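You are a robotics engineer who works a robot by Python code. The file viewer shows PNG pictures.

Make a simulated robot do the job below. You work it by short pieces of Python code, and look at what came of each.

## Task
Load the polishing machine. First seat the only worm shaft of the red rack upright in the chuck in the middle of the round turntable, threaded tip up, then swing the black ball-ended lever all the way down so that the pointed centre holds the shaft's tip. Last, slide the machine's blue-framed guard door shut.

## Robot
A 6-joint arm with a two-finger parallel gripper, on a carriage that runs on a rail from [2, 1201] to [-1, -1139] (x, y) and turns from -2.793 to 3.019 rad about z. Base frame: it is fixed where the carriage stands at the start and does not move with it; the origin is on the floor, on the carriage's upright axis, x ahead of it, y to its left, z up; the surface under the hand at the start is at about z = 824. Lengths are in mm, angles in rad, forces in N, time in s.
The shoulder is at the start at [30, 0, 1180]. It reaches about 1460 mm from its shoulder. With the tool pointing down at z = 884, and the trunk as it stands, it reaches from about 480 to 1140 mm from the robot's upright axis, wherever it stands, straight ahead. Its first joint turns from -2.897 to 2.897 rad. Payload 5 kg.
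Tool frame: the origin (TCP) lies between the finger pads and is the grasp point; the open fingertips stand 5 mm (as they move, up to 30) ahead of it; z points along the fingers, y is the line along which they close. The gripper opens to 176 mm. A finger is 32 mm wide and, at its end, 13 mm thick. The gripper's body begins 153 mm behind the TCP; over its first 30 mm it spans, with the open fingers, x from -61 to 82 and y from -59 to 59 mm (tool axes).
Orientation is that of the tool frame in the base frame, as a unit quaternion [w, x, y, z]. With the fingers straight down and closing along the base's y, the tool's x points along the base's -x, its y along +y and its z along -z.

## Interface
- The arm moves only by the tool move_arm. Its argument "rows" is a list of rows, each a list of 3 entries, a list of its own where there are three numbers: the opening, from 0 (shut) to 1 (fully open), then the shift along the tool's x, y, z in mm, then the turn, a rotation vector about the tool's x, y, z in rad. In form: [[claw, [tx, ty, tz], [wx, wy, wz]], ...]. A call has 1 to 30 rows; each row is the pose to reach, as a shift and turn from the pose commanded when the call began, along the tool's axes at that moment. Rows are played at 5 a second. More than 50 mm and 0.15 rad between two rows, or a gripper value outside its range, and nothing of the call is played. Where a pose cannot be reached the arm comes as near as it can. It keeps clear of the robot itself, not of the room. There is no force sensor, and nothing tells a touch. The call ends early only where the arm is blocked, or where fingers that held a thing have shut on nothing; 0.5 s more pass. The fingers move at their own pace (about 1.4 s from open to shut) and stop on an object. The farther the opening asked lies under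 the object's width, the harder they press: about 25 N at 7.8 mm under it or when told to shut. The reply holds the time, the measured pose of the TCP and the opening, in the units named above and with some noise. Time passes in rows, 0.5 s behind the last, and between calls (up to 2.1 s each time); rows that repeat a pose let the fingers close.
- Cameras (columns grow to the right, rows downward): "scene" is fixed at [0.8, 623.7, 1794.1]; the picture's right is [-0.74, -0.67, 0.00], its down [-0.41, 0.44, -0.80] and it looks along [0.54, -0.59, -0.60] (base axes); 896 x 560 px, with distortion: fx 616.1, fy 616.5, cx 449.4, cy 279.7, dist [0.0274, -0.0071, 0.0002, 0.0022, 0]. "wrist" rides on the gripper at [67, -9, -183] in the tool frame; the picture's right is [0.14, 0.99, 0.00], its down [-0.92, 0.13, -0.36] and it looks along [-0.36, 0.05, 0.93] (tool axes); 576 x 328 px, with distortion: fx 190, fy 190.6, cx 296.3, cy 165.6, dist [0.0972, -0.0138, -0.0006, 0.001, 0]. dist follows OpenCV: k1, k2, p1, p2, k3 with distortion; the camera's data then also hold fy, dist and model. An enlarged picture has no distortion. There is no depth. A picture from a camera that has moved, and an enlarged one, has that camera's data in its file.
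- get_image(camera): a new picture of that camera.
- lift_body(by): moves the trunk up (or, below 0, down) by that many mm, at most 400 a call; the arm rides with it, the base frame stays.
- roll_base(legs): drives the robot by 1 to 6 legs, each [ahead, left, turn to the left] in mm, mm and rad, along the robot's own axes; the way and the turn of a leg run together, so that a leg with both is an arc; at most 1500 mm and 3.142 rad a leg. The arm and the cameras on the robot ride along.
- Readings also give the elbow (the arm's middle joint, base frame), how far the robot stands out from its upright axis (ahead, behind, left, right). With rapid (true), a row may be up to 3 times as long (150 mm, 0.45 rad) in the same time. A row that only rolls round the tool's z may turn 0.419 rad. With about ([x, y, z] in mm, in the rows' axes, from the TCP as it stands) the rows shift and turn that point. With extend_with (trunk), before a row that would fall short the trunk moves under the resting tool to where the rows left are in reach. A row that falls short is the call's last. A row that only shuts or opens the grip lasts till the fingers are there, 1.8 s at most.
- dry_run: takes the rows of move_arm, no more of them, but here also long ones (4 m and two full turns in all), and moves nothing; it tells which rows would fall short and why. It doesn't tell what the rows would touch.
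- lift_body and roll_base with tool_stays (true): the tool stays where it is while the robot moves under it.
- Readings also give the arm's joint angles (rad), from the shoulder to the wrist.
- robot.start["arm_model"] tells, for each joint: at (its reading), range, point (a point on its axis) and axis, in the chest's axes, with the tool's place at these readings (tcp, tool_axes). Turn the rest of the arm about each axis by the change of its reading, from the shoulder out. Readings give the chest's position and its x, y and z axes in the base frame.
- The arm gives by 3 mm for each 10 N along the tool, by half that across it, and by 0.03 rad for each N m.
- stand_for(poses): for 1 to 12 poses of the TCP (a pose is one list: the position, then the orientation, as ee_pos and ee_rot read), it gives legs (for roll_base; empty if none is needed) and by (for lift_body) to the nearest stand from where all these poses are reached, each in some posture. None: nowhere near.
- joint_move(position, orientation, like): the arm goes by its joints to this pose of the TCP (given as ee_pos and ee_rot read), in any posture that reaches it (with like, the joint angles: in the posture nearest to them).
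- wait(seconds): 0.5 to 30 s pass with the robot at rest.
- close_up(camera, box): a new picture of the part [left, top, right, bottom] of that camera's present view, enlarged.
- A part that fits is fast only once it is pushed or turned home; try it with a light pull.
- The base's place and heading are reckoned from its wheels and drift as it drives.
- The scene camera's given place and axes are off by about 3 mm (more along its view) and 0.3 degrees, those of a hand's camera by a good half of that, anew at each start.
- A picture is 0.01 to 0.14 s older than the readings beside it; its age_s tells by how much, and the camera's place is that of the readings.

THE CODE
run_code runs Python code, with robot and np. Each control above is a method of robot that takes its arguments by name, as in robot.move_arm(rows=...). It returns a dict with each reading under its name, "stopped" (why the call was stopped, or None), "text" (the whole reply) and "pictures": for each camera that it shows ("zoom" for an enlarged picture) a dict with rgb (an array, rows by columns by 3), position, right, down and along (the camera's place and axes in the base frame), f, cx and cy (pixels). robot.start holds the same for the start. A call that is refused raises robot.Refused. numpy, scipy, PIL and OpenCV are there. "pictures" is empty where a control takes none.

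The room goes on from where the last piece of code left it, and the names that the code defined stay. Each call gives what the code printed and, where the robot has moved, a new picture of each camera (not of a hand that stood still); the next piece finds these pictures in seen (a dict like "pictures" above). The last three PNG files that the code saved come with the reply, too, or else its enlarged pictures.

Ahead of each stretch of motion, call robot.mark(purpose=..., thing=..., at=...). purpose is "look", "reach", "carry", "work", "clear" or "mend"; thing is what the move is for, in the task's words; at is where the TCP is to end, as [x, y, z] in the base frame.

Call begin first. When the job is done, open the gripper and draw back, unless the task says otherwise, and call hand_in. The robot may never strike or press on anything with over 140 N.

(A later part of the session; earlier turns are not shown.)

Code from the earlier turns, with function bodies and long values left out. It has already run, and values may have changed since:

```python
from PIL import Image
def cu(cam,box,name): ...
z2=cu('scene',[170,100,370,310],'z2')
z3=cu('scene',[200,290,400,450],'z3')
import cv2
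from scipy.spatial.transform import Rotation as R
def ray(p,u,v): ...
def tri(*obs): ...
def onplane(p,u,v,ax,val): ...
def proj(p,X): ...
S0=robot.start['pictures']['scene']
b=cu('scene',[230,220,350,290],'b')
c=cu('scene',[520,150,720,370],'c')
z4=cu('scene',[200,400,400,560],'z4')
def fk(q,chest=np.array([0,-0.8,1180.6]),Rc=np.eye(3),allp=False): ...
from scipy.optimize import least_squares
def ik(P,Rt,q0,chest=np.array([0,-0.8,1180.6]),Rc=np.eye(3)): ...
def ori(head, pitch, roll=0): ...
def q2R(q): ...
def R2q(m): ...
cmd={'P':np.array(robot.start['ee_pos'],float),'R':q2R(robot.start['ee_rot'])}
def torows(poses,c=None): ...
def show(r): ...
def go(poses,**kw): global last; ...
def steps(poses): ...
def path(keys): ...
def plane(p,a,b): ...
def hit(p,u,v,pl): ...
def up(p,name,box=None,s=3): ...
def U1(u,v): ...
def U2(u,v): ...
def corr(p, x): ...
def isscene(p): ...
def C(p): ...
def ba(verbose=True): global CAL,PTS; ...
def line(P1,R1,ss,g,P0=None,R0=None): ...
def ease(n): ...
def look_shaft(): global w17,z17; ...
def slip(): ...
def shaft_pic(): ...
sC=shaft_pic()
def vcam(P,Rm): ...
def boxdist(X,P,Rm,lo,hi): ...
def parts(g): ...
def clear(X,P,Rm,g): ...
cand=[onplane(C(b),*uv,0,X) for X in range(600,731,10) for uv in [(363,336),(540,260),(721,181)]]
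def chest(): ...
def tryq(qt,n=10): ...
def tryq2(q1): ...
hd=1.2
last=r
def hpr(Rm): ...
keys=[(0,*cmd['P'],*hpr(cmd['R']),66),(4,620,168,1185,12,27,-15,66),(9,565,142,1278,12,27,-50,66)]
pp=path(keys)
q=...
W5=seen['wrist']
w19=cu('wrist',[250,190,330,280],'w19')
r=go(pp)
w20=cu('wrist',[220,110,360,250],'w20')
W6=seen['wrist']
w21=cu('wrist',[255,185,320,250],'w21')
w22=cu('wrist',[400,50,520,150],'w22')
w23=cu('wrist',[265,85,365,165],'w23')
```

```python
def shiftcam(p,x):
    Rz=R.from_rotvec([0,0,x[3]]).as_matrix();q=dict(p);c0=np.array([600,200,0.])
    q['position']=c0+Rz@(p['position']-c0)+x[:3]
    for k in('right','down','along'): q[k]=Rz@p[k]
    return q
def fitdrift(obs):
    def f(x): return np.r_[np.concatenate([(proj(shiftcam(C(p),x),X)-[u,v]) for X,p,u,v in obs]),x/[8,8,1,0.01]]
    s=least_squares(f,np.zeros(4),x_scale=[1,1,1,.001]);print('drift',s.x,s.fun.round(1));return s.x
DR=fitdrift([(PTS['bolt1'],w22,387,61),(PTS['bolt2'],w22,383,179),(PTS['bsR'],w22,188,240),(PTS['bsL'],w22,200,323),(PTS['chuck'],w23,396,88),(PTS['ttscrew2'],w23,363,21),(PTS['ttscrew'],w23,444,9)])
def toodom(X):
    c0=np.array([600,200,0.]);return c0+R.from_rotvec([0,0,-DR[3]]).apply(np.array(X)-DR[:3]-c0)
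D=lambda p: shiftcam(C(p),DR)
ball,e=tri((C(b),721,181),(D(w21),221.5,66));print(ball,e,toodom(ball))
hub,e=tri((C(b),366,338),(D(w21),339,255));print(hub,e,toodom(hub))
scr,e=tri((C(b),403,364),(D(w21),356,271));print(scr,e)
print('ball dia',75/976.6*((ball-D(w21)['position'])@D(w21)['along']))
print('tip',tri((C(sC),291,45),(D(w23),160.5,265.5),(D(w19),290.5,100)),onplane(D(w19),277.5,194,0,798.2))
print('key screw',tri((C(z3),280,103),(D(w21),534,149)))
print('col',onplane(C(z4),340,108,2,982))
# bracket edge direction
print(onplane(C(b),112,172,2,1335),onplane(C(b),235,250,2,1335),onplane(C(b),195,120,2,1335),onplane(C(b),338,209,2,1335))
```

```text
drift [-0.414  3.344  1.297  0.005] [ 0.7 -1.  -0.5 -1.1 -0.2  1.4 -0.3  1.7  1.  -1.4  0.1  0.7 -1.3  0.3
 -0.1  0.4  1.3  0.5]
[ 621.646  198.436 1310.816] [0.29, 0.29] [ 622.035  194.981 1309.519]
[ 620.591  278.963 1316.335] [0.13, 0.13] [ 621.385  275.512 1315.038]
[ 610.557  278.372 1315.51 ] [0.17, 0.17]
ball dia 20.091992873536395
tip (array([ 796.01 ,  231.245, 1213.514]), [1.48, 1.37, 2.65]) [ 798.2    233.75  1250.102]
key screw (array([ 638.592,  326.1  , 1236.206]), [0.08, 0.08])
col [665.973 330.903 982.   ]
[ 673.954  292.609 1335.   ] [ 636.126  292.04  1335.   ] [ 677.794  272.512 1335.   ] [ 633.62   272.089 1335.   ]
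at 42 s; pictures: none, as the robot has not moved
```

```python
B=toodom(ball);H=toodom(hub);AX=R.from_rotvec([0,0,-DR[3]]).apply([1,0.008,0]);AX/=np.linalg.norm(AX)
Rl=ori(0,20,-90+4);Pl=B-16*Rl[:,2]+[1,0,1]
Ppre=Pl-42*Rl[:,2]
keys=[(0,*cmd['P'],*hpr(cmd['R']),66),(5,*Ppre,1,20.5,-83,52),(8,*Pl,0,20,-86,48)]
pp=path(keys);print(steps(pp))
levpts=[B+(H-B)*s for s in np.linspace(0,1,6)]
for P,Rm,g in pp: print(P.round(),min(clear(X,P,Rm,g) for X in levpts))
def swing(deg,g=0):
    r_=R.from_rotvec(AX*np.radians(deg));return (H+r_.apply(Pl-[1,0,1]-H)+[1,0,1],r_.as_matrix()@Rl,g)
print(robot.dry_run(rows=torows(pp+[swing(d) for d in range(8,121,8)]))['text'])
colpts=[toodom([638,y,z]) for y in (318,334) for z in range(1100,1300,10)]+[toodom([666+22*np.cos(t),331+22*np.sin(t),z]) for t in np.linspace(np.pi,1.6*np.pi,5) for z in range(1100,1300,10)]
for d in range(0,121,15):
    P,Rm,g=swing(d);print(d,P.round(),min(clear(X,P,Rm,20/176) for X in colpts),min(clear(X,P,Rm,40/176) for X in colpts))
```

```text
(np.float64(24.62399019014107), 0.15572465758119808)
[ 565.  159. 1296.] (np.float64(35.8), 'tR')
[ 566.  173. 1311.] (np.float64(29.4), 'tR')
[ 566.  185. 1322.] (np.float64(33.6), 'tR')
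[ 567.  192. 1328.] (np.float64(37.3), 'tR')
[ 569.  195. 1330.] (np.float64(36.5), 'tL')
[ 575.  195. 1329.] (np.float64(30.2), 'tL')
[ 590.  195. 1324.] (np.float64(21.7), 'tL')
[ 608.  195. 1316.] (np.float64(22.6), 'tL')
every row is in reach
0 [ 608.  195. 1316.] (np.float64(99.0), 'tL') (np.float64(99.2), 'tL')
15 [ 608.  198. 1295.] (np.float64(89.6), 'tL') (np.float64(88.3), 'tL')
30 [ 608.  206. 1276.] (np.float64(76.7), 'tL') (np.float64(73.1), 'tL')
45 [ 608.  219. 1259.] (np.float64(61.2), 'tL') (np.float64(55.2), 'tL')
60 [ 608.  235. 1246.] (np.float64(43.6), 'tL') (np.float64(36.7), 'tL')
75 [ 608.  255. 1238.] (np.float64(26.2), 'tL') (np.float64(20.8), 'tL')
90 [ 608.  276. 1236.] (np.float64(12.8), 'tL') (np.float64(12.7), 'tL')
105 [ 608.  296. 1238.] (np.float64(6.5), 'tL') (np.float64(10.9), 'tL')
120 [ 608.  316. 1246.] (np.float64(0.0), 'tR') (np.float64(0.0), 'tR')
at 42 s; pictures: scene, wrist
```

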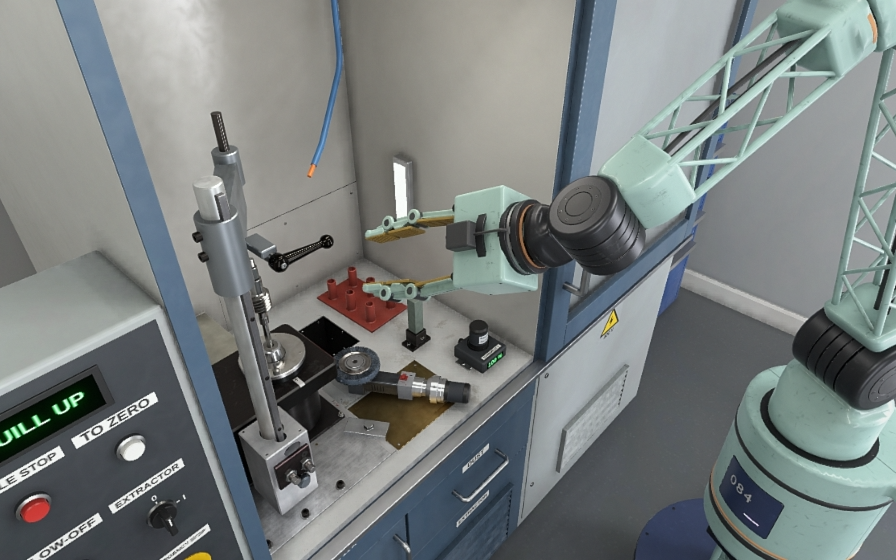

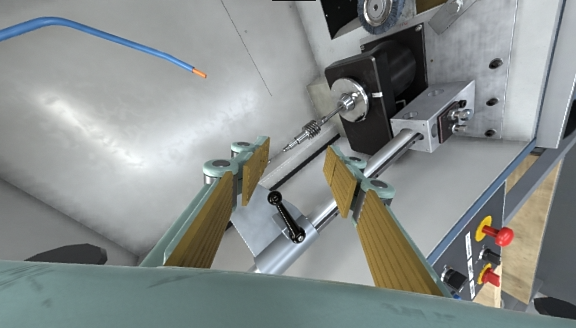

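```python
keys=[(0,*cmd['P'],*hpr(cmd['R']),66),(6,*Ppre,1,20.5,-83,52),(9,*Pl,0,20,-86,48)]
pp=path(keys)+[(Pl,Rl,0)];print(steps(pp))
robot.mark(purpose='reach',thing='black ball-ended lever',at=Pl.tolist())
r=go(pp)
w24=cu('wrist',[230,110,360,260],'w24')
z24=cu('scene',[170,100,370,310],'z24')
```

```text
(np.float64(21.50217697948472), 0.13129728275265812)
stopped None
t 44.5
ee_pos [605.8, 195.4, 1316.0]
ee_rot [0.419, -0.559, 0.599, -0.392]
finger_gap 20.3
joint angles [0.023, 0.335, 0.0, 1.834, 1.641, -1.026, -2.574]
elbow [122.3, -180.8, 1658.2]
chest position [-0.1, -439.5, 1059.5]
robot x, y, heading [-1.9, -443.3, 1.155]
err [-2.2    0.419  0.009] [-0.002 -0.    -0.001]
w24 (326, 576, 3) {'position': array([ 436.1,  128.5, 1384.3]), 'right': array([-0.341, -0.072, -0.937]), 'down': array([-0.361,  0.93 ,  0.06 ]), 'along': array([ 0.868,  0.359, -0.343]), 'f': 421.5, 'cx': 290.9, 'cy': 121.8, 'age_s': 0.053}
z24 (563, 896, 3) {'position': array([   0.8,  623.7, 1794.1]), 'right': array([-0.739, -0.674,  0.   ]), 'down': array([-0.406,  0.444, -0.799]), 'along': array([ 0.539, -0.59 , -0.602]), 'f': 1656.3, 'cx': 929.3, 'cy': 481.7, 'age_s': 0.085}
at 45 s; pictures: scene, wrist, w24.png, z24.png
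```

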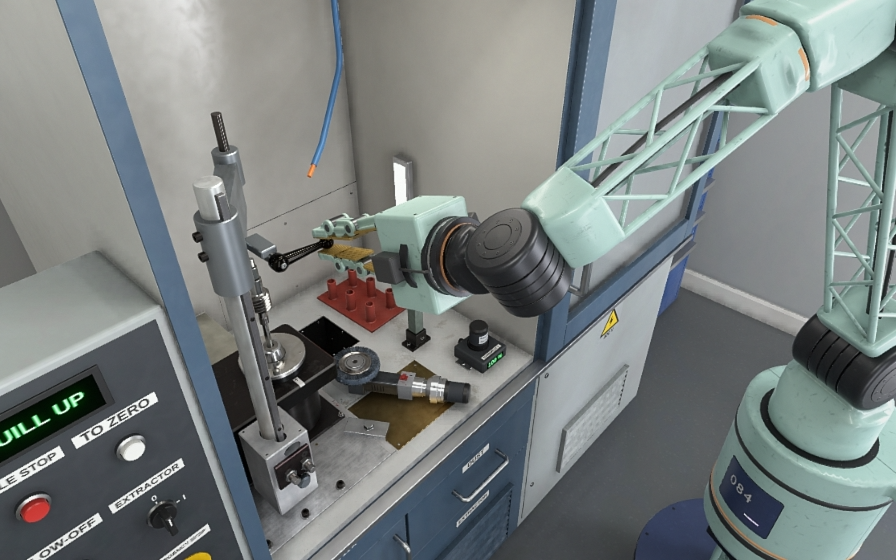

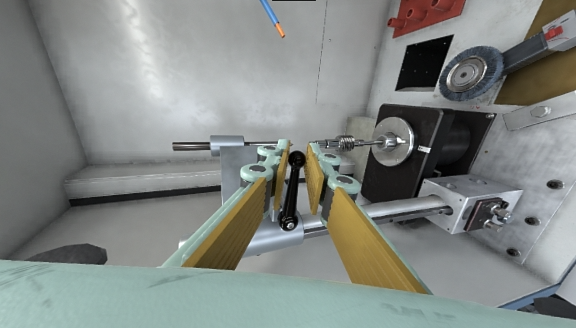

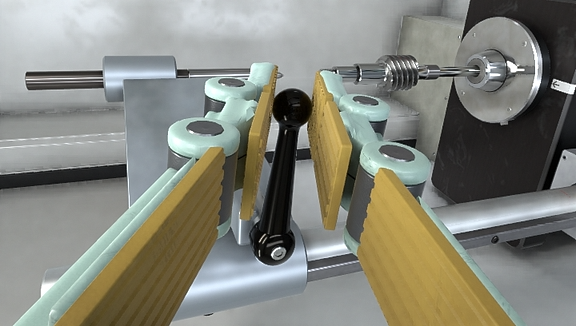

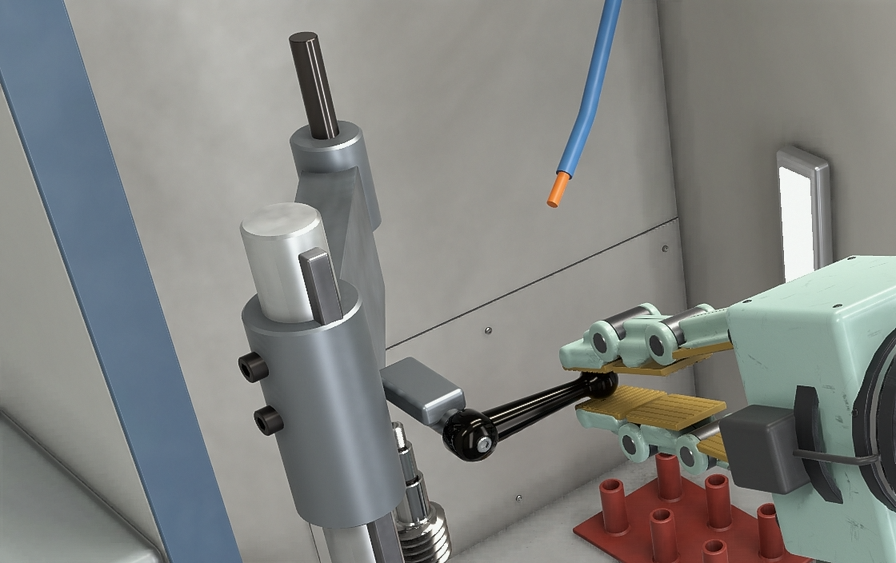

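```python
qref=cv2.cvtColor(z2['rgb'],cv2.COLOR_RGB2GRAY)[22:52,280:326]
def quill():
    p=robot.close_up(camera='scene',box=[170,100,370,310])['pictures']['zoom'];Image.fromarray(p['rgb']).save('q.png')
    g=cv2.cvtColor(p['rgb'],cv2.COLOR_RGB2GRAY)[0:170,260:370]
    m=cv2.matchTemplate(g,qref,cv2.TM_CCOEFF_NORMED);_,mx,_,loc=cv2.minMaxLoc(m)
    du,dv=loc[0]+260-280,loc[1]-22
    zs=np.arange(1380,1480,.1);vs=np.array([proj(C(z2),[798.5,230.5,z])[1] for z in zs])
    f=lambda v:zs[np.argmin(abs(vs-v))]
    return du,dv,round(mx,2),round(f(36)-f(36+dv),1)
print(quill())
robot.mark(purpose='work',thing='black ball-ended lever',at=swing(48)[0].tolist())
r=go([swing(d) for d in (4,11,19,27,35,43,48)])
print(quill())
w25=cu('wrist',[230,110,360,260],'w25')
```

```text
(0, 1, 0.98, np.float64(0.6))
stopped None
t 46.3
ee_pos [606.7, 223.7, 1252.5]
ee_rot [0.609, -0.342, 0.706, -0.114]
finger_gap 20.3
joint angles [0.063, 0.361, 0.0, 2.049, 1.134, -0.913, -1.306]
elbow [136.4, -171.0, 1651.7]
chest position [-0.2, -439.1, 1059.5]
robot x, y, heading [-1.9, -443.2, 1.155]
err [-1.221  2.054 -3.693] [-0.004 -0.     0.002]
(15, 67, 0.94, np.float64(37.3))
w25 (326, 576, 3) {'position': array([ 436.7,  128.8, 1250. ]), 'right': array([-0.345,  0.647, -0.679]), 'down': array([-0.361,  0.577,  0.733]), 'along': array([0.866, 0.498, 0.035]), 'f': 421.5, 'cx': 290.9, 'cy': 121.8, 'age_s': 0.033}
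at 46 s; pictures: scene, wrist, q.png, w25.png
```

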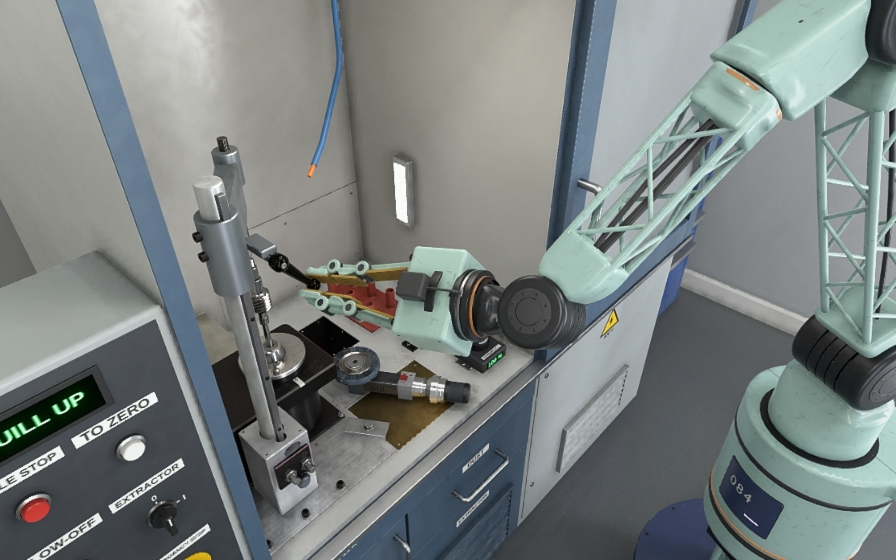

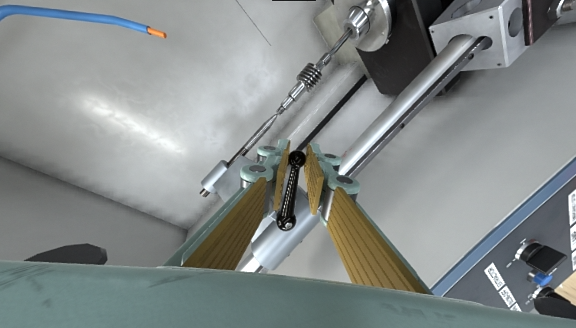

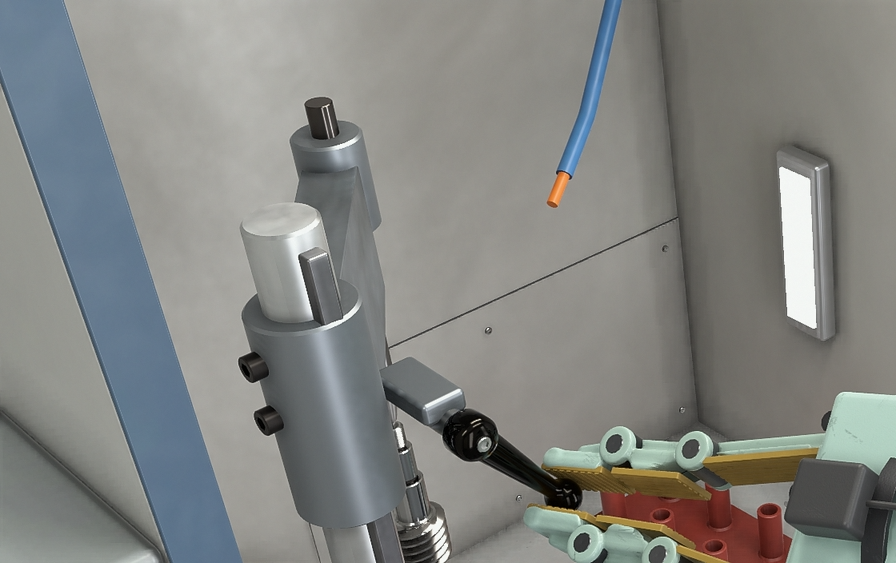

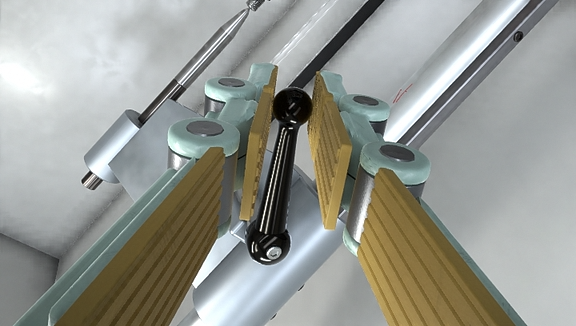

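```python
w26=cu('wrist',[255,90,305,135],'w26')
z26=cu('scene',[235,240,275,280],'z26')
z27=cu('scene',[0,360,140,470],'z27')
```

```text
w26 (326, 576, 3) {'position': array([ 436.7,  128.8, 1250. ]), 'right': array([-0.345,  0.647, -0.679]), 'down': array([-0.361,  0.577,  0.733]), 'along': array([0.866, 0.498, 0.035]), 'f': 1412.3, 'cx': 408.1, 'cy': 551.3, 'age_s': 0.033}
z26 (563, 896, 3) {'position': array([   0.8,  623.7, 1794.1]), 'right': array([-0.739, -0.674,  0.   ]), 'down': array([-0.406,  0.444, -0.799]), 'along': array([ 0.539, -0.59 , -0.602]), 'f': 8679.8, 'cx': 3184.9, 'cy': 558.6, 'age_s': 0.098}
z27 (563, 896, 3) {'position': array([   0.8,  623.7, 1794.1]), 'right': array([-0.739, -0.674,  0.   ]), 'down': array([-0.406,  0.444, -0.799]), 'along': array([ 0.539, -0.59 , -0.602]), 'f': 3168.4, 'cx': 2307.1, 'cy': -408.4, 'age_s': 0.098}
at 46 s; pictures: w26.png, z26.png, z27.png
```

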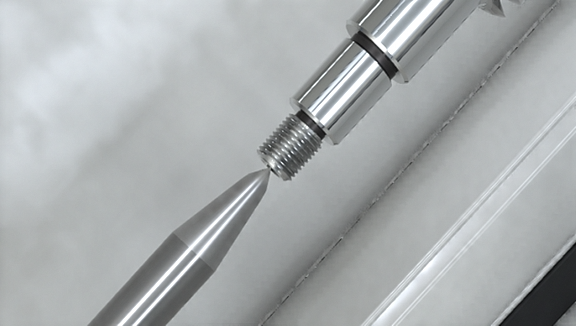

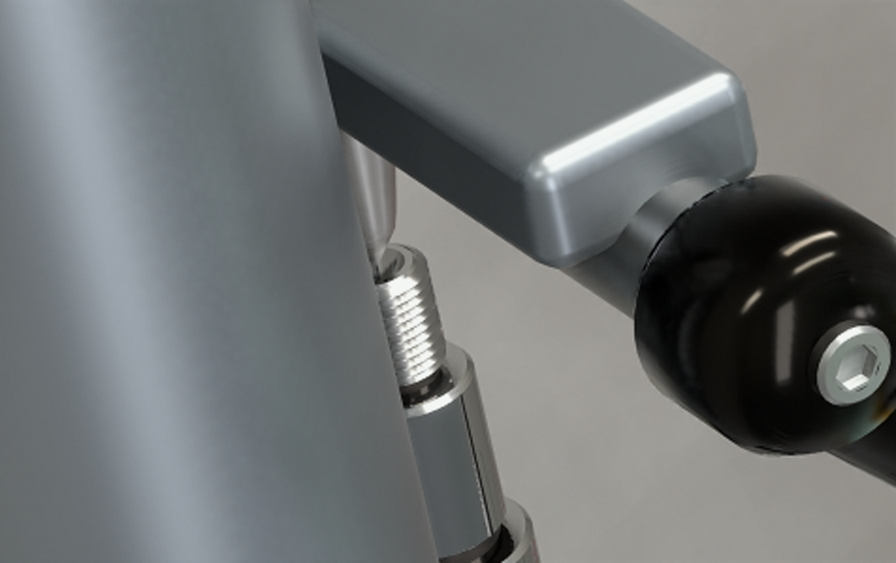

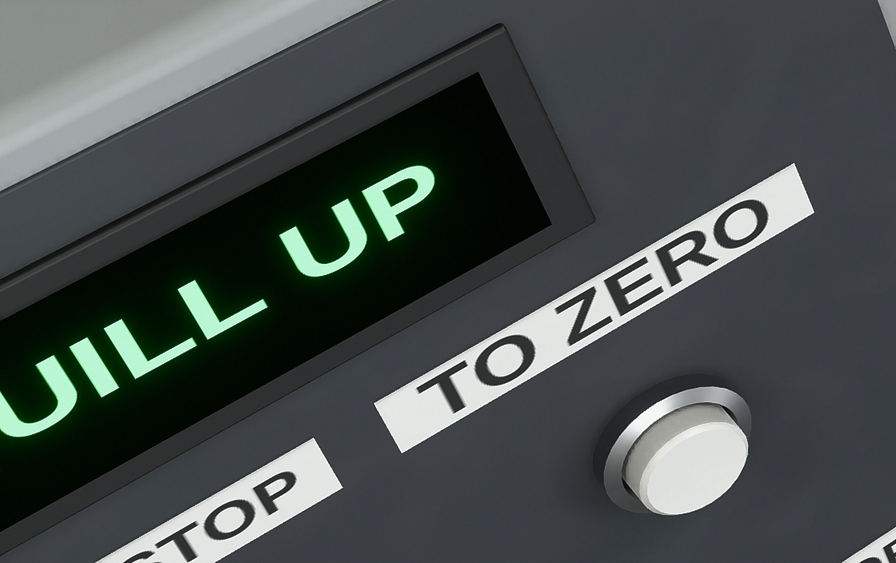

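```python
def levang():
    P=np.array(last['ee_pos'])+q2R(last['ee_rot'])@np.array([0,0,16.]);v=P-H;v0=B-H
    return np.degrees(np.arctan2(-v[2],-v[1])-np.arctan2(-v0[2],-v0[1])),np.hypot(v[1],v[2])
print(levang())
robot.mark(purpose='work',thing='black ball-ended lever',at=swing(57)[0].tolist())
r=go([swing(d) for d in (51,54,57)])
print(quill(),levang())
w26=cu('wrist',[255,80,315,135],'w26')
z26=cu('scene',[235,240,275,280],'z26')
```

```text
(np.float64(50.31275580751202), np.float64(81.64244823334252))
stopped None
t 47.4
ee_pos [607.1, 234.4, 1245.9]
ee_rot [0.636, -0.294, 0.712, -0.054]
finger_gap 20.3
joint angles [0.066, 0.384, 0.0, 2.075, 1.026, -0.951, -1.058]
elbow [144.1, -156.5, 1647.3]
chest position [-0.1, -439.2, 1059.5]
robot x, y, heading [-1.9, -443.3, 1.155]
err [-0.791  2.73  -2.61 ] [ 0.002 -0.002  0.009]
(17, 72, 0.94, np.float64(40.2)) (np.float64(59.3200229103865), np.float64(80.75999878689171))
w26 (326, 576, 3) {'position': array([ 437. ,  138.9, 1226.8]), 'right': array([-0.347,  0.746, -0.569]), 'down': array([-0.368,  0.45 ,  0.814]), 'along': array([0.863, 0.492, 0.119]), 'f': 1160.5, 'cx': 356.4, 'cy': 511.2, 'age_s': 0.03}
z26 (563, 896, 3) {'position': array([   0.8,  623.7, 1794.1]), 'right': array([-0.739, -0.674,  0.   ]), 'down': array([-0.406,  0.444, -0.799]), 'along': array([ 0.539, -0.59 , -0.602]), 'f': 8679.8, 'cx': 3184.9, 'cy': 558.6, 'age_s': 0.062}
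at 47 s; pictures: scene, wrist, q.png, w26.png, z26.png
```

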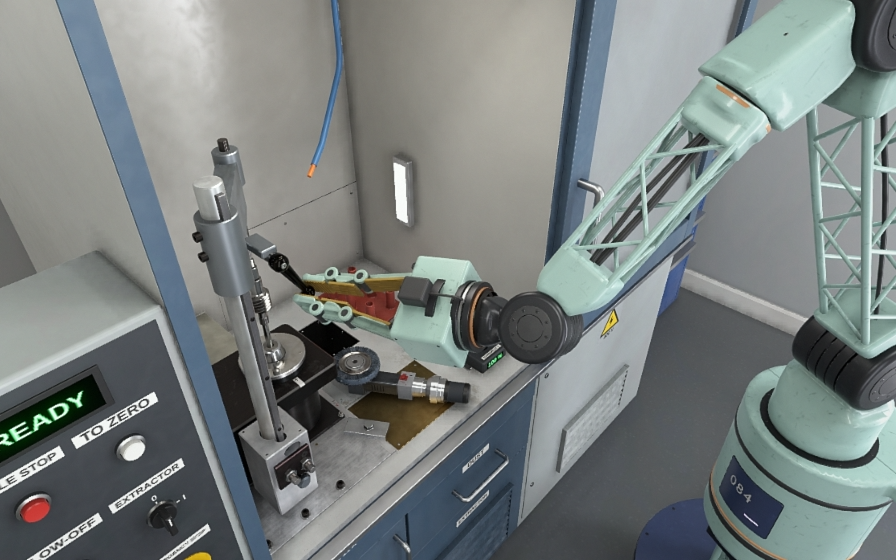

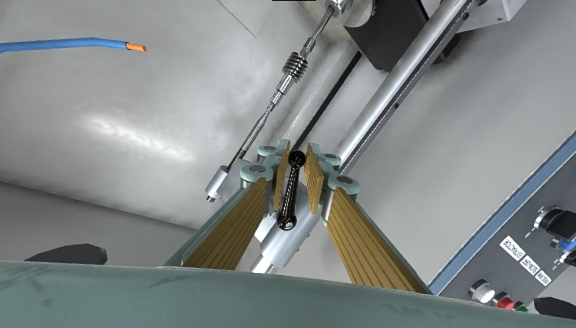

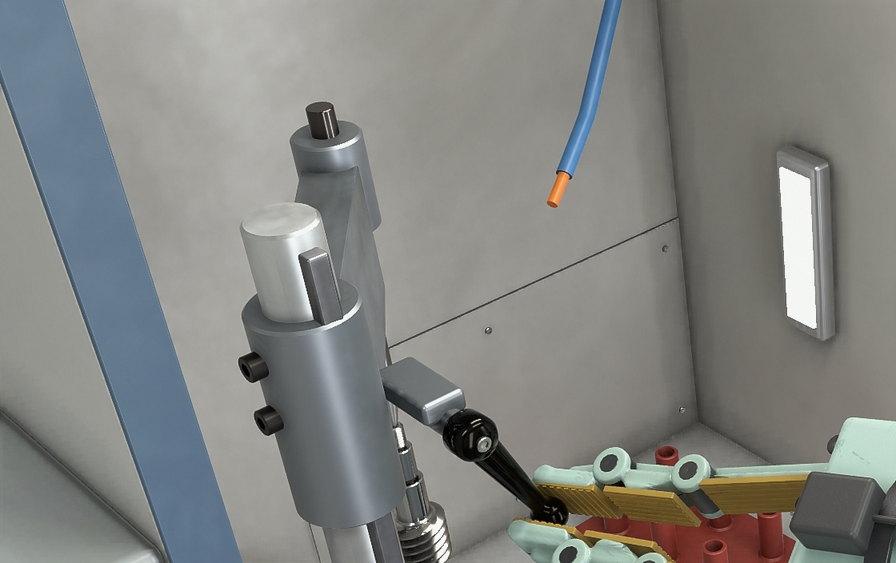

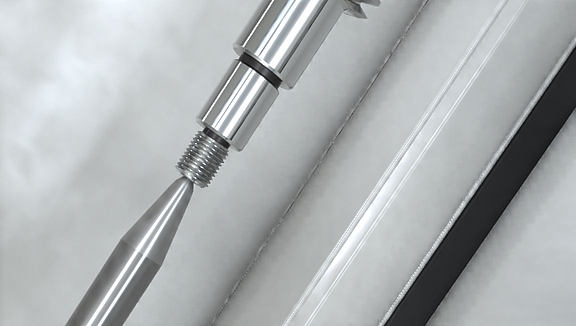

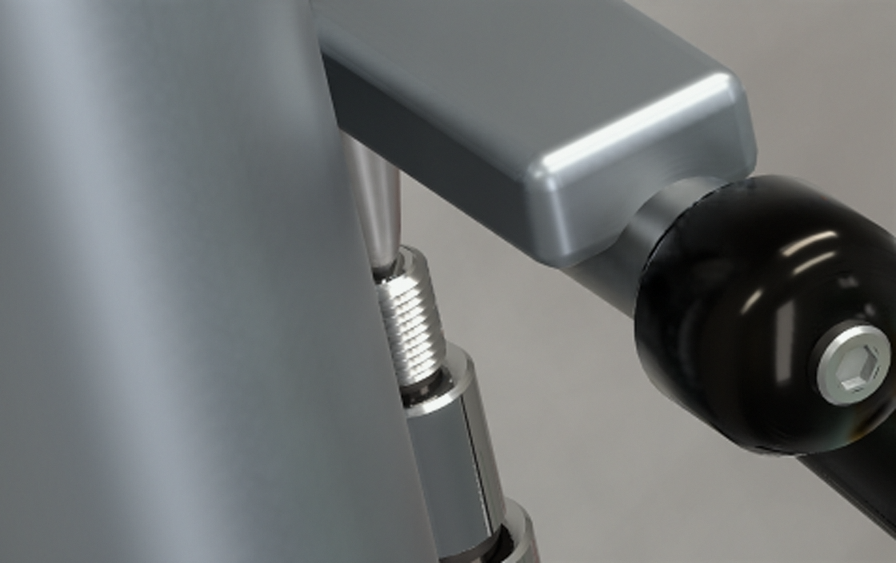

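```python
ang=57;prev=levang()[0]
robot.mark(purpose='work',thing='black ball-ended lever',at=swing(68)[0].tolist())
for k in range(6):
    r=go([swing(ang+3),swing(ang+5.5)]);ang+=5.5
    a_=levang()[0];print('>>',ang,a_,quill())
    if r['stopped'] or a_-ang<-0.8: break
    prev=a_
w26=cu('wrist',[240,70,340,250],'w26')
z26=cu('scene',[235,240,335,320],'z26')
```

```text
stopped None
t 48.3
ee_pos [607.6, 241.4, 1242.6]
ee_rot [0.646, -0.26, 0.717, -0.02]
finger_gap 20.3
joint angles [0.063, 0.4, 0.0, 2.079, 0.991, -0.976, -0.929]
elbow [145.1, -150.7, 1640.0]
chest position [-0.1, -439.2, 1059.5]
robot x, y, heading [-1.9, -443.4, 1.155]
err [-0.271  3.056 -2.023] [0.004 0.005 0.002]
>> 62.5 64.82810017931732 (17, 74, 0.95, np.float64(41.3))
stopped None
t 49.1
ee_pos [606.9, 248.2, 1239.7]
ee_rot [0.654, -0.228, 0.721, 0.012]
finger_gap 20.3
joint angles [0.059, 0.415, 0.0, 2.079, 0.965, -0.997, -0.813]
elbow [147.7, -144.2, 1634.6]
chest position [0.1, -439.3, 1059.6]
robot x, y, heading [-1.9, -443.4, 1.155]
err [-0.951  2.84  -1.694] [-0.     0.014 -0.003]
>> 68.0 70.08104348722885 (17, 75, 0.93, np.float64(41.9))
stopped None
t 49.8
ee_pos [606.7, 254.2, 1237.7]
ee_rot [0.669, -0.198, 0.714, 0.048]
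finger_gap 20.3
joint angles [0.058, 0.438, 0.0, 2.089, 0.908, -1.051, -0.672]
elbow [153.6, -132.2, 1628.7]
chest position [-0.2, -439.5, 1059.5]
robot x, y, heading [-1.9, -443.3, 1.155]
err [-1.129  1.547 -1.151] [0.002 0.    0.004]
>> 73.5 74.64080988438273 (17, 75, 0.93, np.float64(41.9))
stopped None
t 50.7
ee_pos [606.5, 261.6, 1235.1]
ee_rot [0.677, -0.17, 0.712, 0.08]
finger_gap 20.3
joint angles [0.056, 0.454, 0.0, 2.091, 0.878, -1.084, -0.564]
elbow [157.6, -122.4, 1624.5]
chest position [-0.2, -439.9, 1059.4]
robot x, y, heading [-1.9, -443.4, 1.155]
err [-1.307  1.444 -1.92 ] [-0.008  0.001  0.007]
>> 79.0 80.15817534237816 (17, 75, 0.93, np.float64(41.9))
stopped None
t 51.5
ee_pos [606.5, 262.1, 1235.4]
ee_rot [0.685, -0.132, 0.708, 0.111]
finger_gap 20.3
joint angles [0.051, 0.473, 0.0, 2.091, 0.869, -1.129, -0.456]
elbow [162.1, -116.8, 1616.3]
chest position [-0.9, -441.8, 1059.1]
robot x, y, heading [-1.9, -443.6, 1.154]
err [-1.284 -5.7   -0.516] [-0.005  0.    -0.005]
>> 84.5 80.38230523542491 (17, 75, 0.93, np.float64(41.9))
w26 (326, 576, 3) {'position': array([ 434.8,  187.5, 1177.5]), 'right': array([-0.338,  0.927, -0.163]), 'down': array([-0.358,  0.033,  0.933]), 'along': array([0.871, 0.373, 0.321]), 'f': 352.8, 'cx': 299.4, 'cy': 172.7, 'age_s': 0.055}
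z26 (563, 896, 3) {'position': array([   0.8,  623.7, 1794.1]), 'right': array([-0.739, -0.674,  0.   ]), 'down': array([-0.406,  0.444, -0.799]), 'along': array([ 0.539, -0.59 , -0.602]), 'f': 4344.2, 'cx': 1606.5, 'cy': 279.5, 'age_s': 0.087}
at 51 s; pictures: scene, wrist, q.png, w26.png, z26.png
```

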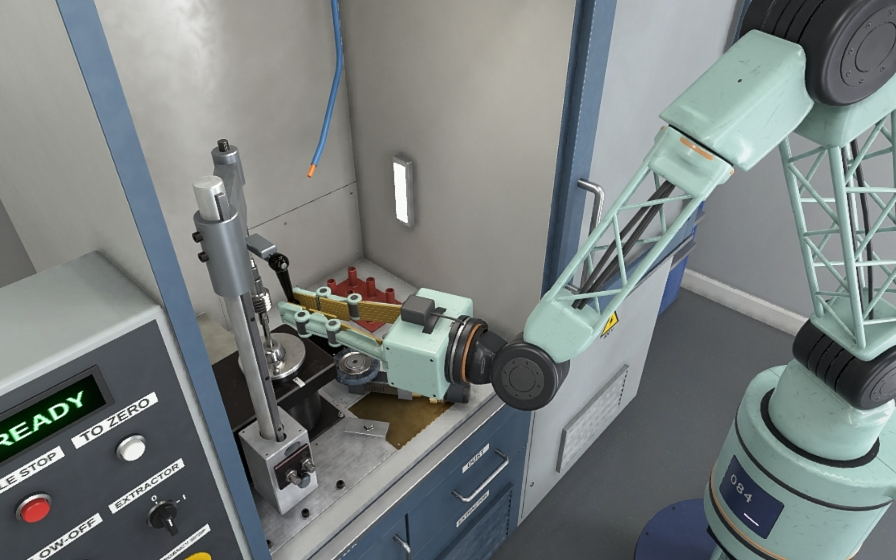

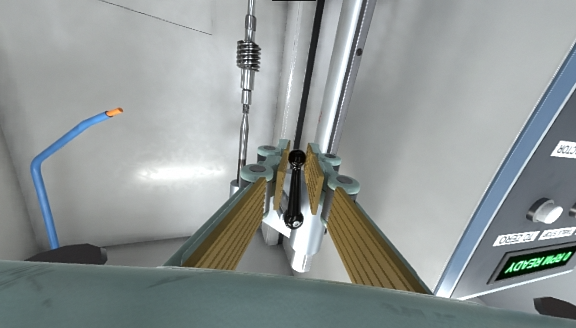

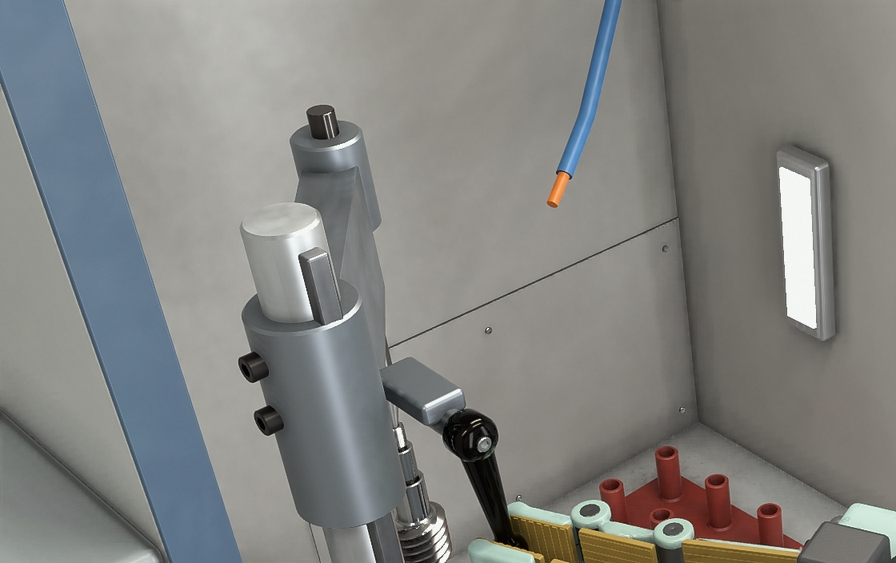

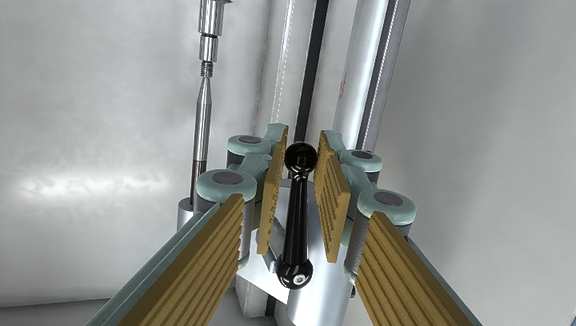

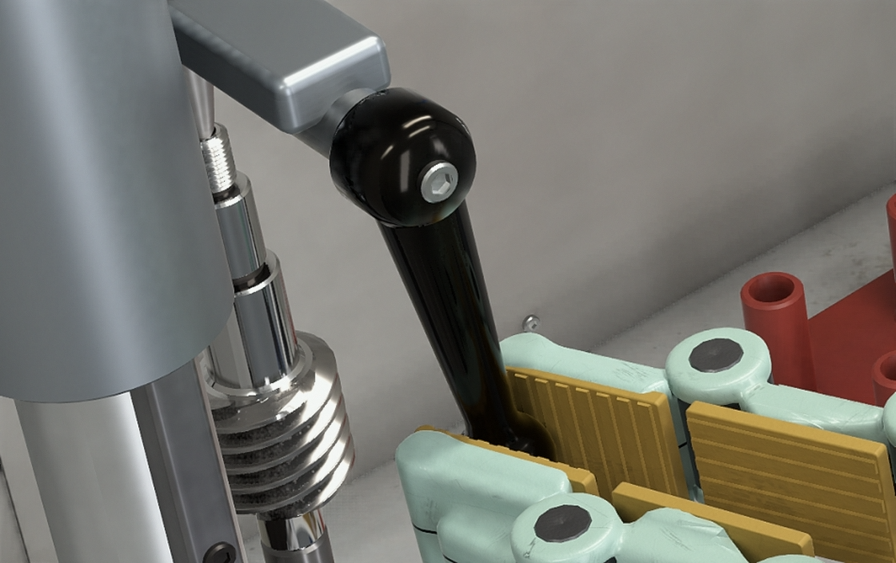

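```python
W7=seen['wrist']
print('to zero',tri((C(S0),133,449),(D(W7),548,212)))
print('red',tri((C(S0),36,511),(D(W7),575,212)))
print('extractor',tri((C(S0),167,517),(D(W6),456,281)))
print('estop',onplane(D(W6),484,229,0,520),onplane(D(W6),505,237,0,485))
for uv in [(262,555),(165,300),(65,0),(272,555),(181,280),(92,0)]: print('post',uv,onplane(C(S0),*uv,0,535))
for uv in [(262,543),(244,537),(322,0),(305,0)]: print('door edge',uv,onplane(C(c),*uv,1,-266))
Pe,Re,_=swing(79.6)
keys=[(0,*Pe,*hpr(Re),46),(3,*(Pe-48*Re[:,2]),18,4,-4,46),(7,470,170,1200,9,16,0,50),(13,398,22,1160,0,25,0,56)]
pp=[(Pe,Re,0),(Pe,Re,46/176)]+path(keys);print(steps(pp));print(robot.dry_run(rows=torows(pp+[(np.array([462,22,1132.]),ori(0,25),0.3)]))['text'])
q=np.array(last['joint angles'])
lv=[H+R.from_rotvec(AX*np.radians(80)).apply(X-H) for X in levpts]
for P,Rm,g in pp:
    q,ok,e=ik(P,Rm,q,*chest())
    print(P.round(),q,ok,min(clear(X,P,Rm,g) for X in lv))
```

```text
to zero (array([ 525.957,  541.718, 1256.115]), [1.23, 1.23])
red (array([ 528.007,  635.445, 1260.339]), [4.76, 4.76])
extractor (array([ 520.948,  540.33 , 1132.697]), [2.39, 2.39])
estop [ 520.     492.789 1028.419] [ 485.     451.17  1055.709]
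post (262, 555) [535.    448.189 912.731]
post (165, 300) [ 535.     458.68  1405.484]
post (65, 0) [ 535.     453.847 1684.237]
post (272, 555) [535.    434.298 894.172]
post (181, 280) [ 535.     437.765 1418.954]
post (92, 0) [ 535.     435.491 1681.334]
door edge (262, 543) [ 509.263 -266.     808.287]
door edge (244, 537) [ 528.111 -266.     803.215]
door edge (322, 0) [ 519.281 -266.    1322.885]
door edge (305, 0) [ 532.689 -266.    1318.645]
(np.float64(35.88157163874112), 0.08766975041897422)
every row is in reach
[ 608.  261. 1237.] [ 0.055  0.459  0.     2.084  0.883 -1.09  -0.552] True (np.float64(0.0), 'tL')
[ 608.  261. 1237.] [ 0.055  0.459  0.     2.084  0.883 -1.09  -0.552] True (np.float64(22.0), 'tL')
[ 595.  259. 1239.] [ 0.036  0.449  0.     2.097  0.905 -1.102 -0.55 ] True (np.float64(22.1), 'tR')
[ 580.  253. 1240.] [ 0.014  0.438  0.     2.116  0.937 -1.12  -0.547] True (np.float64(26.5), 'tL')
[ 563.  245. 1240.] [-0.012  0.426  0.     2.137  0.976 -1.141 -0.542] True (np.float64(38.0), 'tL')
[ 541.  232. 1235.] [-0.047  0.408  0.     2.159  1.05  -1.147 -0.546] True (np.float64(57.7), 'tL')
[ 515.  214. 1224.] [-0.087  0.382  0.     2.179  1.164 -1.133 -0.564] True (np.float64(84.0), 'tL')
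[ 490.  192. 1211.] [-0.125  0.356  0.     2.199  1.285 -1.116 -0.586] True (np.float64(112.3), 'tL')
[ 470.  170. 1200.] [-0.152  0.333  0.     2.221  1.377 -1.109 -0.602] True (np.float64(138.5), 'tL')
[ 454.  148. 1192.] [-0.171  0.313  0.     2.247  1.441 -1.108 -0.61 ] True (np.float64(162.3), 'tL')
[ 439.  125. 1185.] [-0.188  0.292  0.     2.276  1.498 -1.108 -0.614] True (np.float64(187.0), 'tL')
[ 426.  101. 1177.] [-0.202  0.27   0.     2.308  1.548 -1.106 -0.613] True (np.float64(212.1), 'tL')
[ 414.   76. 1171.] [-0.212  0.247  0.     2.343  1.589 -1.104 -0.606] True (np.float64(237.2), 'tL')
[ 405.   50. 1165.] [-0.219  0.223  0.     2.382  1.619 -1.102 -0.595] True (np.float64(262.1), 'tL')
[ 398.   22. 1160.] [-0.22   0.199  0.     2.424  1.636 -1.1   -0.577] True (np.float64(286.6), 'tL')
at 51 s; pictures: scene, wrist
```

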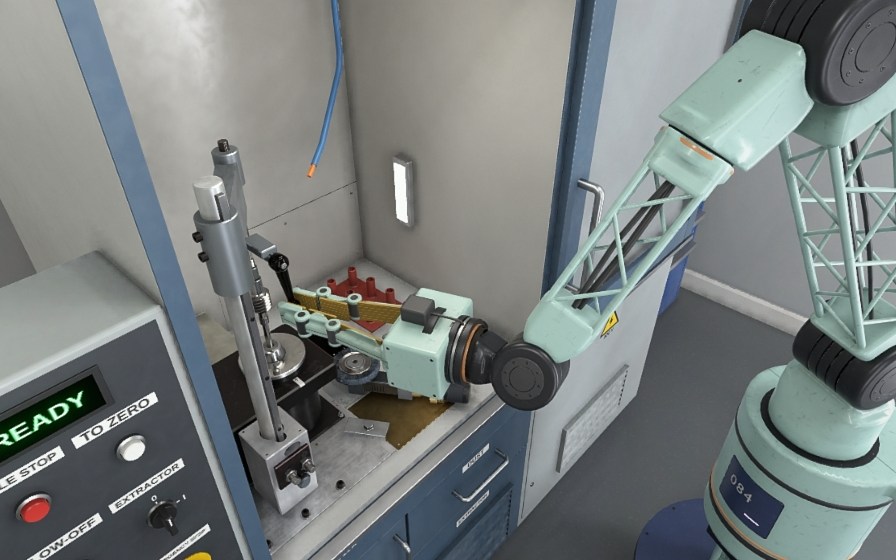

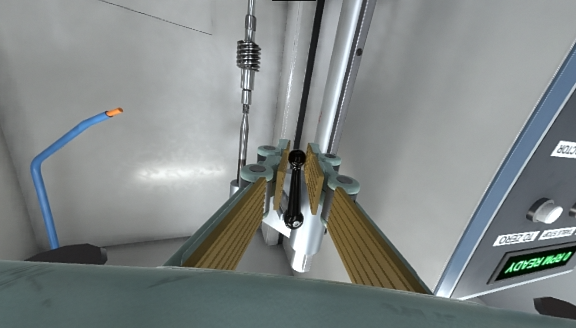

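```python
robot.mark(purpose='clear',thing='black ball-ended lever',at=[398,22,1160])
r=go(pp)
print(quill())
z28=cu('scene',[215,235,335,365],'z28')
```

```text
stopped None
t 55.6
ee_pos [395.8, 18.9, 1160.5]
ee_rot [0.538, 0.0, 0.843, 0.001]
finger_gap 56.3
joint angles [-0.222, 0.192, 0.0, 2.435, 1.635, -1.101, -0.571]
elbow [42.9, -244.9, 1686.3]
chest position [0.1, -439.4, 1060.3]
robot x, y, heading [-1.9, -443.3, 1.155]
err [-2.2 -3.1  0.5] [ 0.002 -0.002  0.001]
(17, 75, 0.93, np.float64(41.9))
z28 (563, 896, 3) {'position': array([   0.8,  623.7, 1794.1]), 'right': array([-0.739, -0.674,  0.   ]), 'down': array([-0.406,  0.444, -0.799]), 'along': array([ 0.539, -0.59 , -0.602]), 'f': 2671.9, 'cx': 1203.6, 'cy': 193.7, 'age_s': 0.094}
at 56 s; pictures: scene, wrist, q.png, z28.png
```

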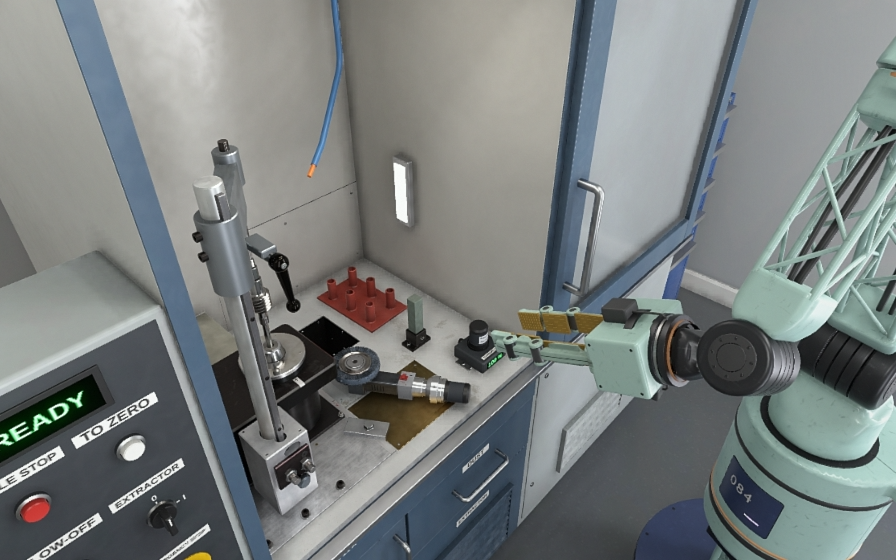

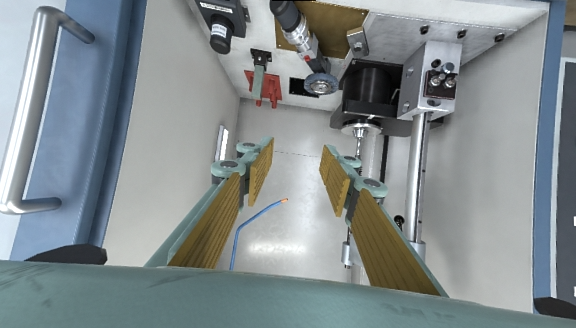

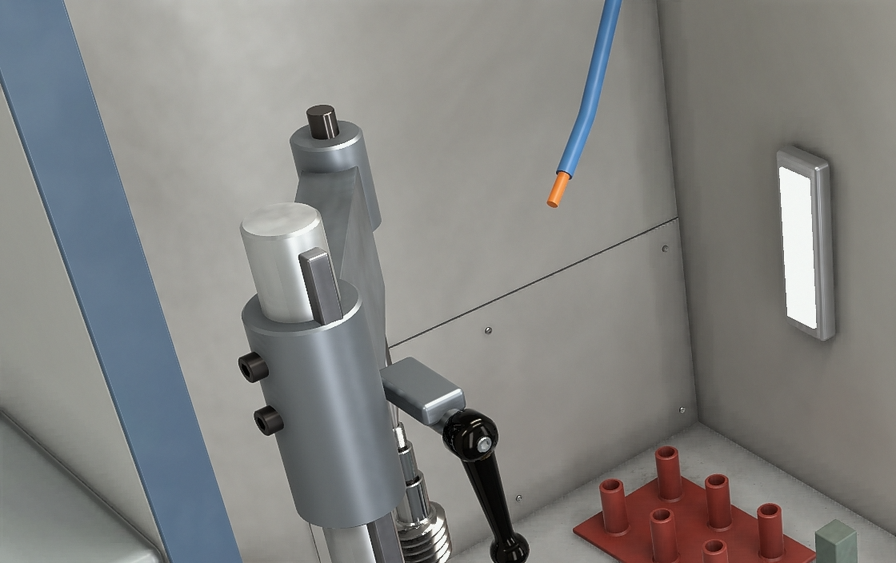

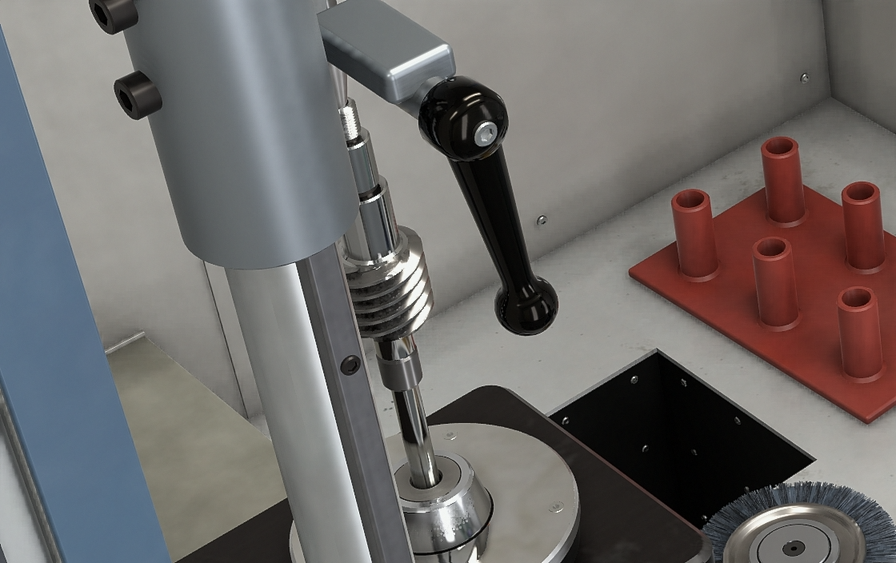

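```python
W8=seen['wrist']
bb=onplane(C(z28),526,305,0,621.6);print(bb,np.degrees(np.arctan2(hub[2]-bb[2],hub[1]-bb[1])))
w29=cu('wrist',[0,0,140,230],'w29')
w30=cu('wrist',[410,0,576,110],'w30')
p1=plane(C(c),(396,125),(356,350));p2=plane(D(W8),(45,25),(11,190))
for z in (1030,1130,1230):
    A=np.array([p1[1][:2],p2[1][:2]]);rhs=[p1[1]@p1[0]-p1[1][2]*z,p2[1]@p2[0]-p2[1][2]*z]
    X=np.r_[np.linalg.solve(A,rhs),z];print(X,toodom(X))
print(tri((C(c),347,85),(D(W8),59,204)),tri((C(c),308,347),(D(W8),91,39)))
for n in ('bolt1','bolt2'): print(n,proj(D(w30),PTS[n]))
```

```text
[ 621.6    270.029 1236.343] 83.62721180712602
w29 (326, 576, 3) {'position': array([ 201.2,    9.9, 1177.4]), 'right': array([-0.06 ,  0.99 , -0.124]), 'down': array([0.06 , 0.128, 0.99 ]), 'along': array([ 0.996,  0.052, -0.067]), 'f': 293.7, 'cx': 424.1, 'cy': 232.5, 'age_s': 0.029}
w30 (326, 576, 3) {'position': array([ 201.2,    9.9, 1177.4]), 'right': array([-0.06 ,  0.99 , -0.124]), 'down': array([0.06 , 0.128, 0.99 ]), 'along': array([ 0.996,  0.052, -0.067]), 'f': 598.2, 'cx': -266.0, 'cy': 479.9, 'age_s': 0.029}
[ 462.454 -289.832 1030.   ] [ 460.391 -292.481 1028.703]
[ 458.981 -284.722 1130.   ] [ 456.944 -287.354 1128.703]
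[ 455.508 -279.613 1230.   ] [ 453.497 -282.227 1228.703]
(array([ 507.372, -288.643, 1250.965]), [4.09, 4.09]) (array([ 503.542, -284.26 , 1017.112]), [2.19, 2.19])
bolt1 [100.516  87.671]
bolt2 [202.377 107.218]
at 56 s; pictures: w29.png, w30.png
```

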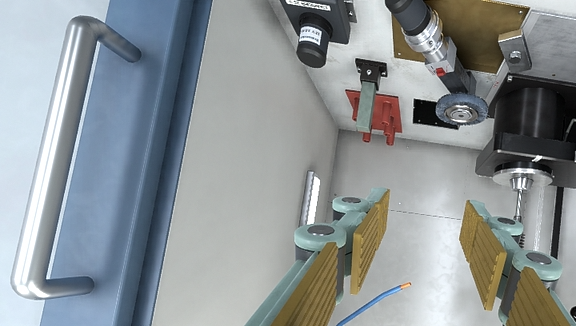

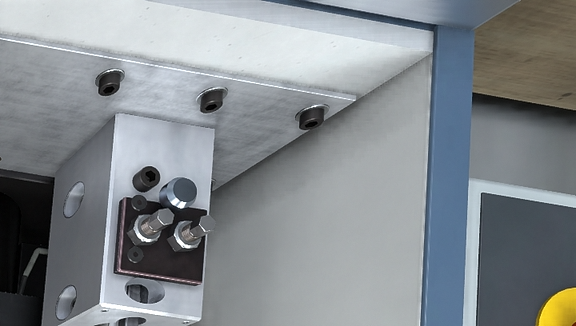

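```python
def rail(dy):
    global last
    hd=last['robot x, y, heading'][2];P0=np.array(last['ee_pos']);R0=q2R(last['ee_rot'])
    r=robot.roll_base(legs=[[dy*np.sin(hd),dy*np.cos(hd),0]]);print(r['text']);last=r
    cmd['P']=np.array(r['ee_pos'],float);cmd['R']=q2R(r['ee_rot']);return r
robot.mark(purpose='reach',thing='guard door',at=[458,-294,1133])
r=rail(-313)
w31=cu('wrist',[200,20,400,260],'w31')
```

```text
t: 57.9
ee_pos: [395.8, -291.0, 1161.4]
ee_rot: [0.538, -0.001, 0.843, 0.002]
finger_gap: 56.3
joint angles: [-0.222, 0.192, 0.0, 2.433, 1.637, -1.101, -0.574]
elbow: [45.3, -556.8, 1687.2]
trunk travel left (down, up): [-26.0, 324.0]
robot x, y, heading: [-1.8, -753.0, 1.157]
stands out: [2056.0, 620.0, 992.0, 370.0]
chest position: [-1.1, -751.8, 1059.0]
chest axes: [[0.3993, 0.9168, 0.0001], [-0.9168, 0.3993, -0.0001], [-0.0001, 0.0, 1.0]]
w31 (326, 576, 3) {'position': array([ 198.7, -301.2, 1178.6]), 'right': array([-0.059,  0.99 , -0.126]), 'down': array([0.062, 0.129, 0.99 ]), 'along': array([ 0.996,  0.051, -0.069]), 'f': 269.0, 'cx': 283.2, 'cy': 195.8, 'age_s': 0.041}
at 58 s; pictures: scene, wrist, w31.png
```

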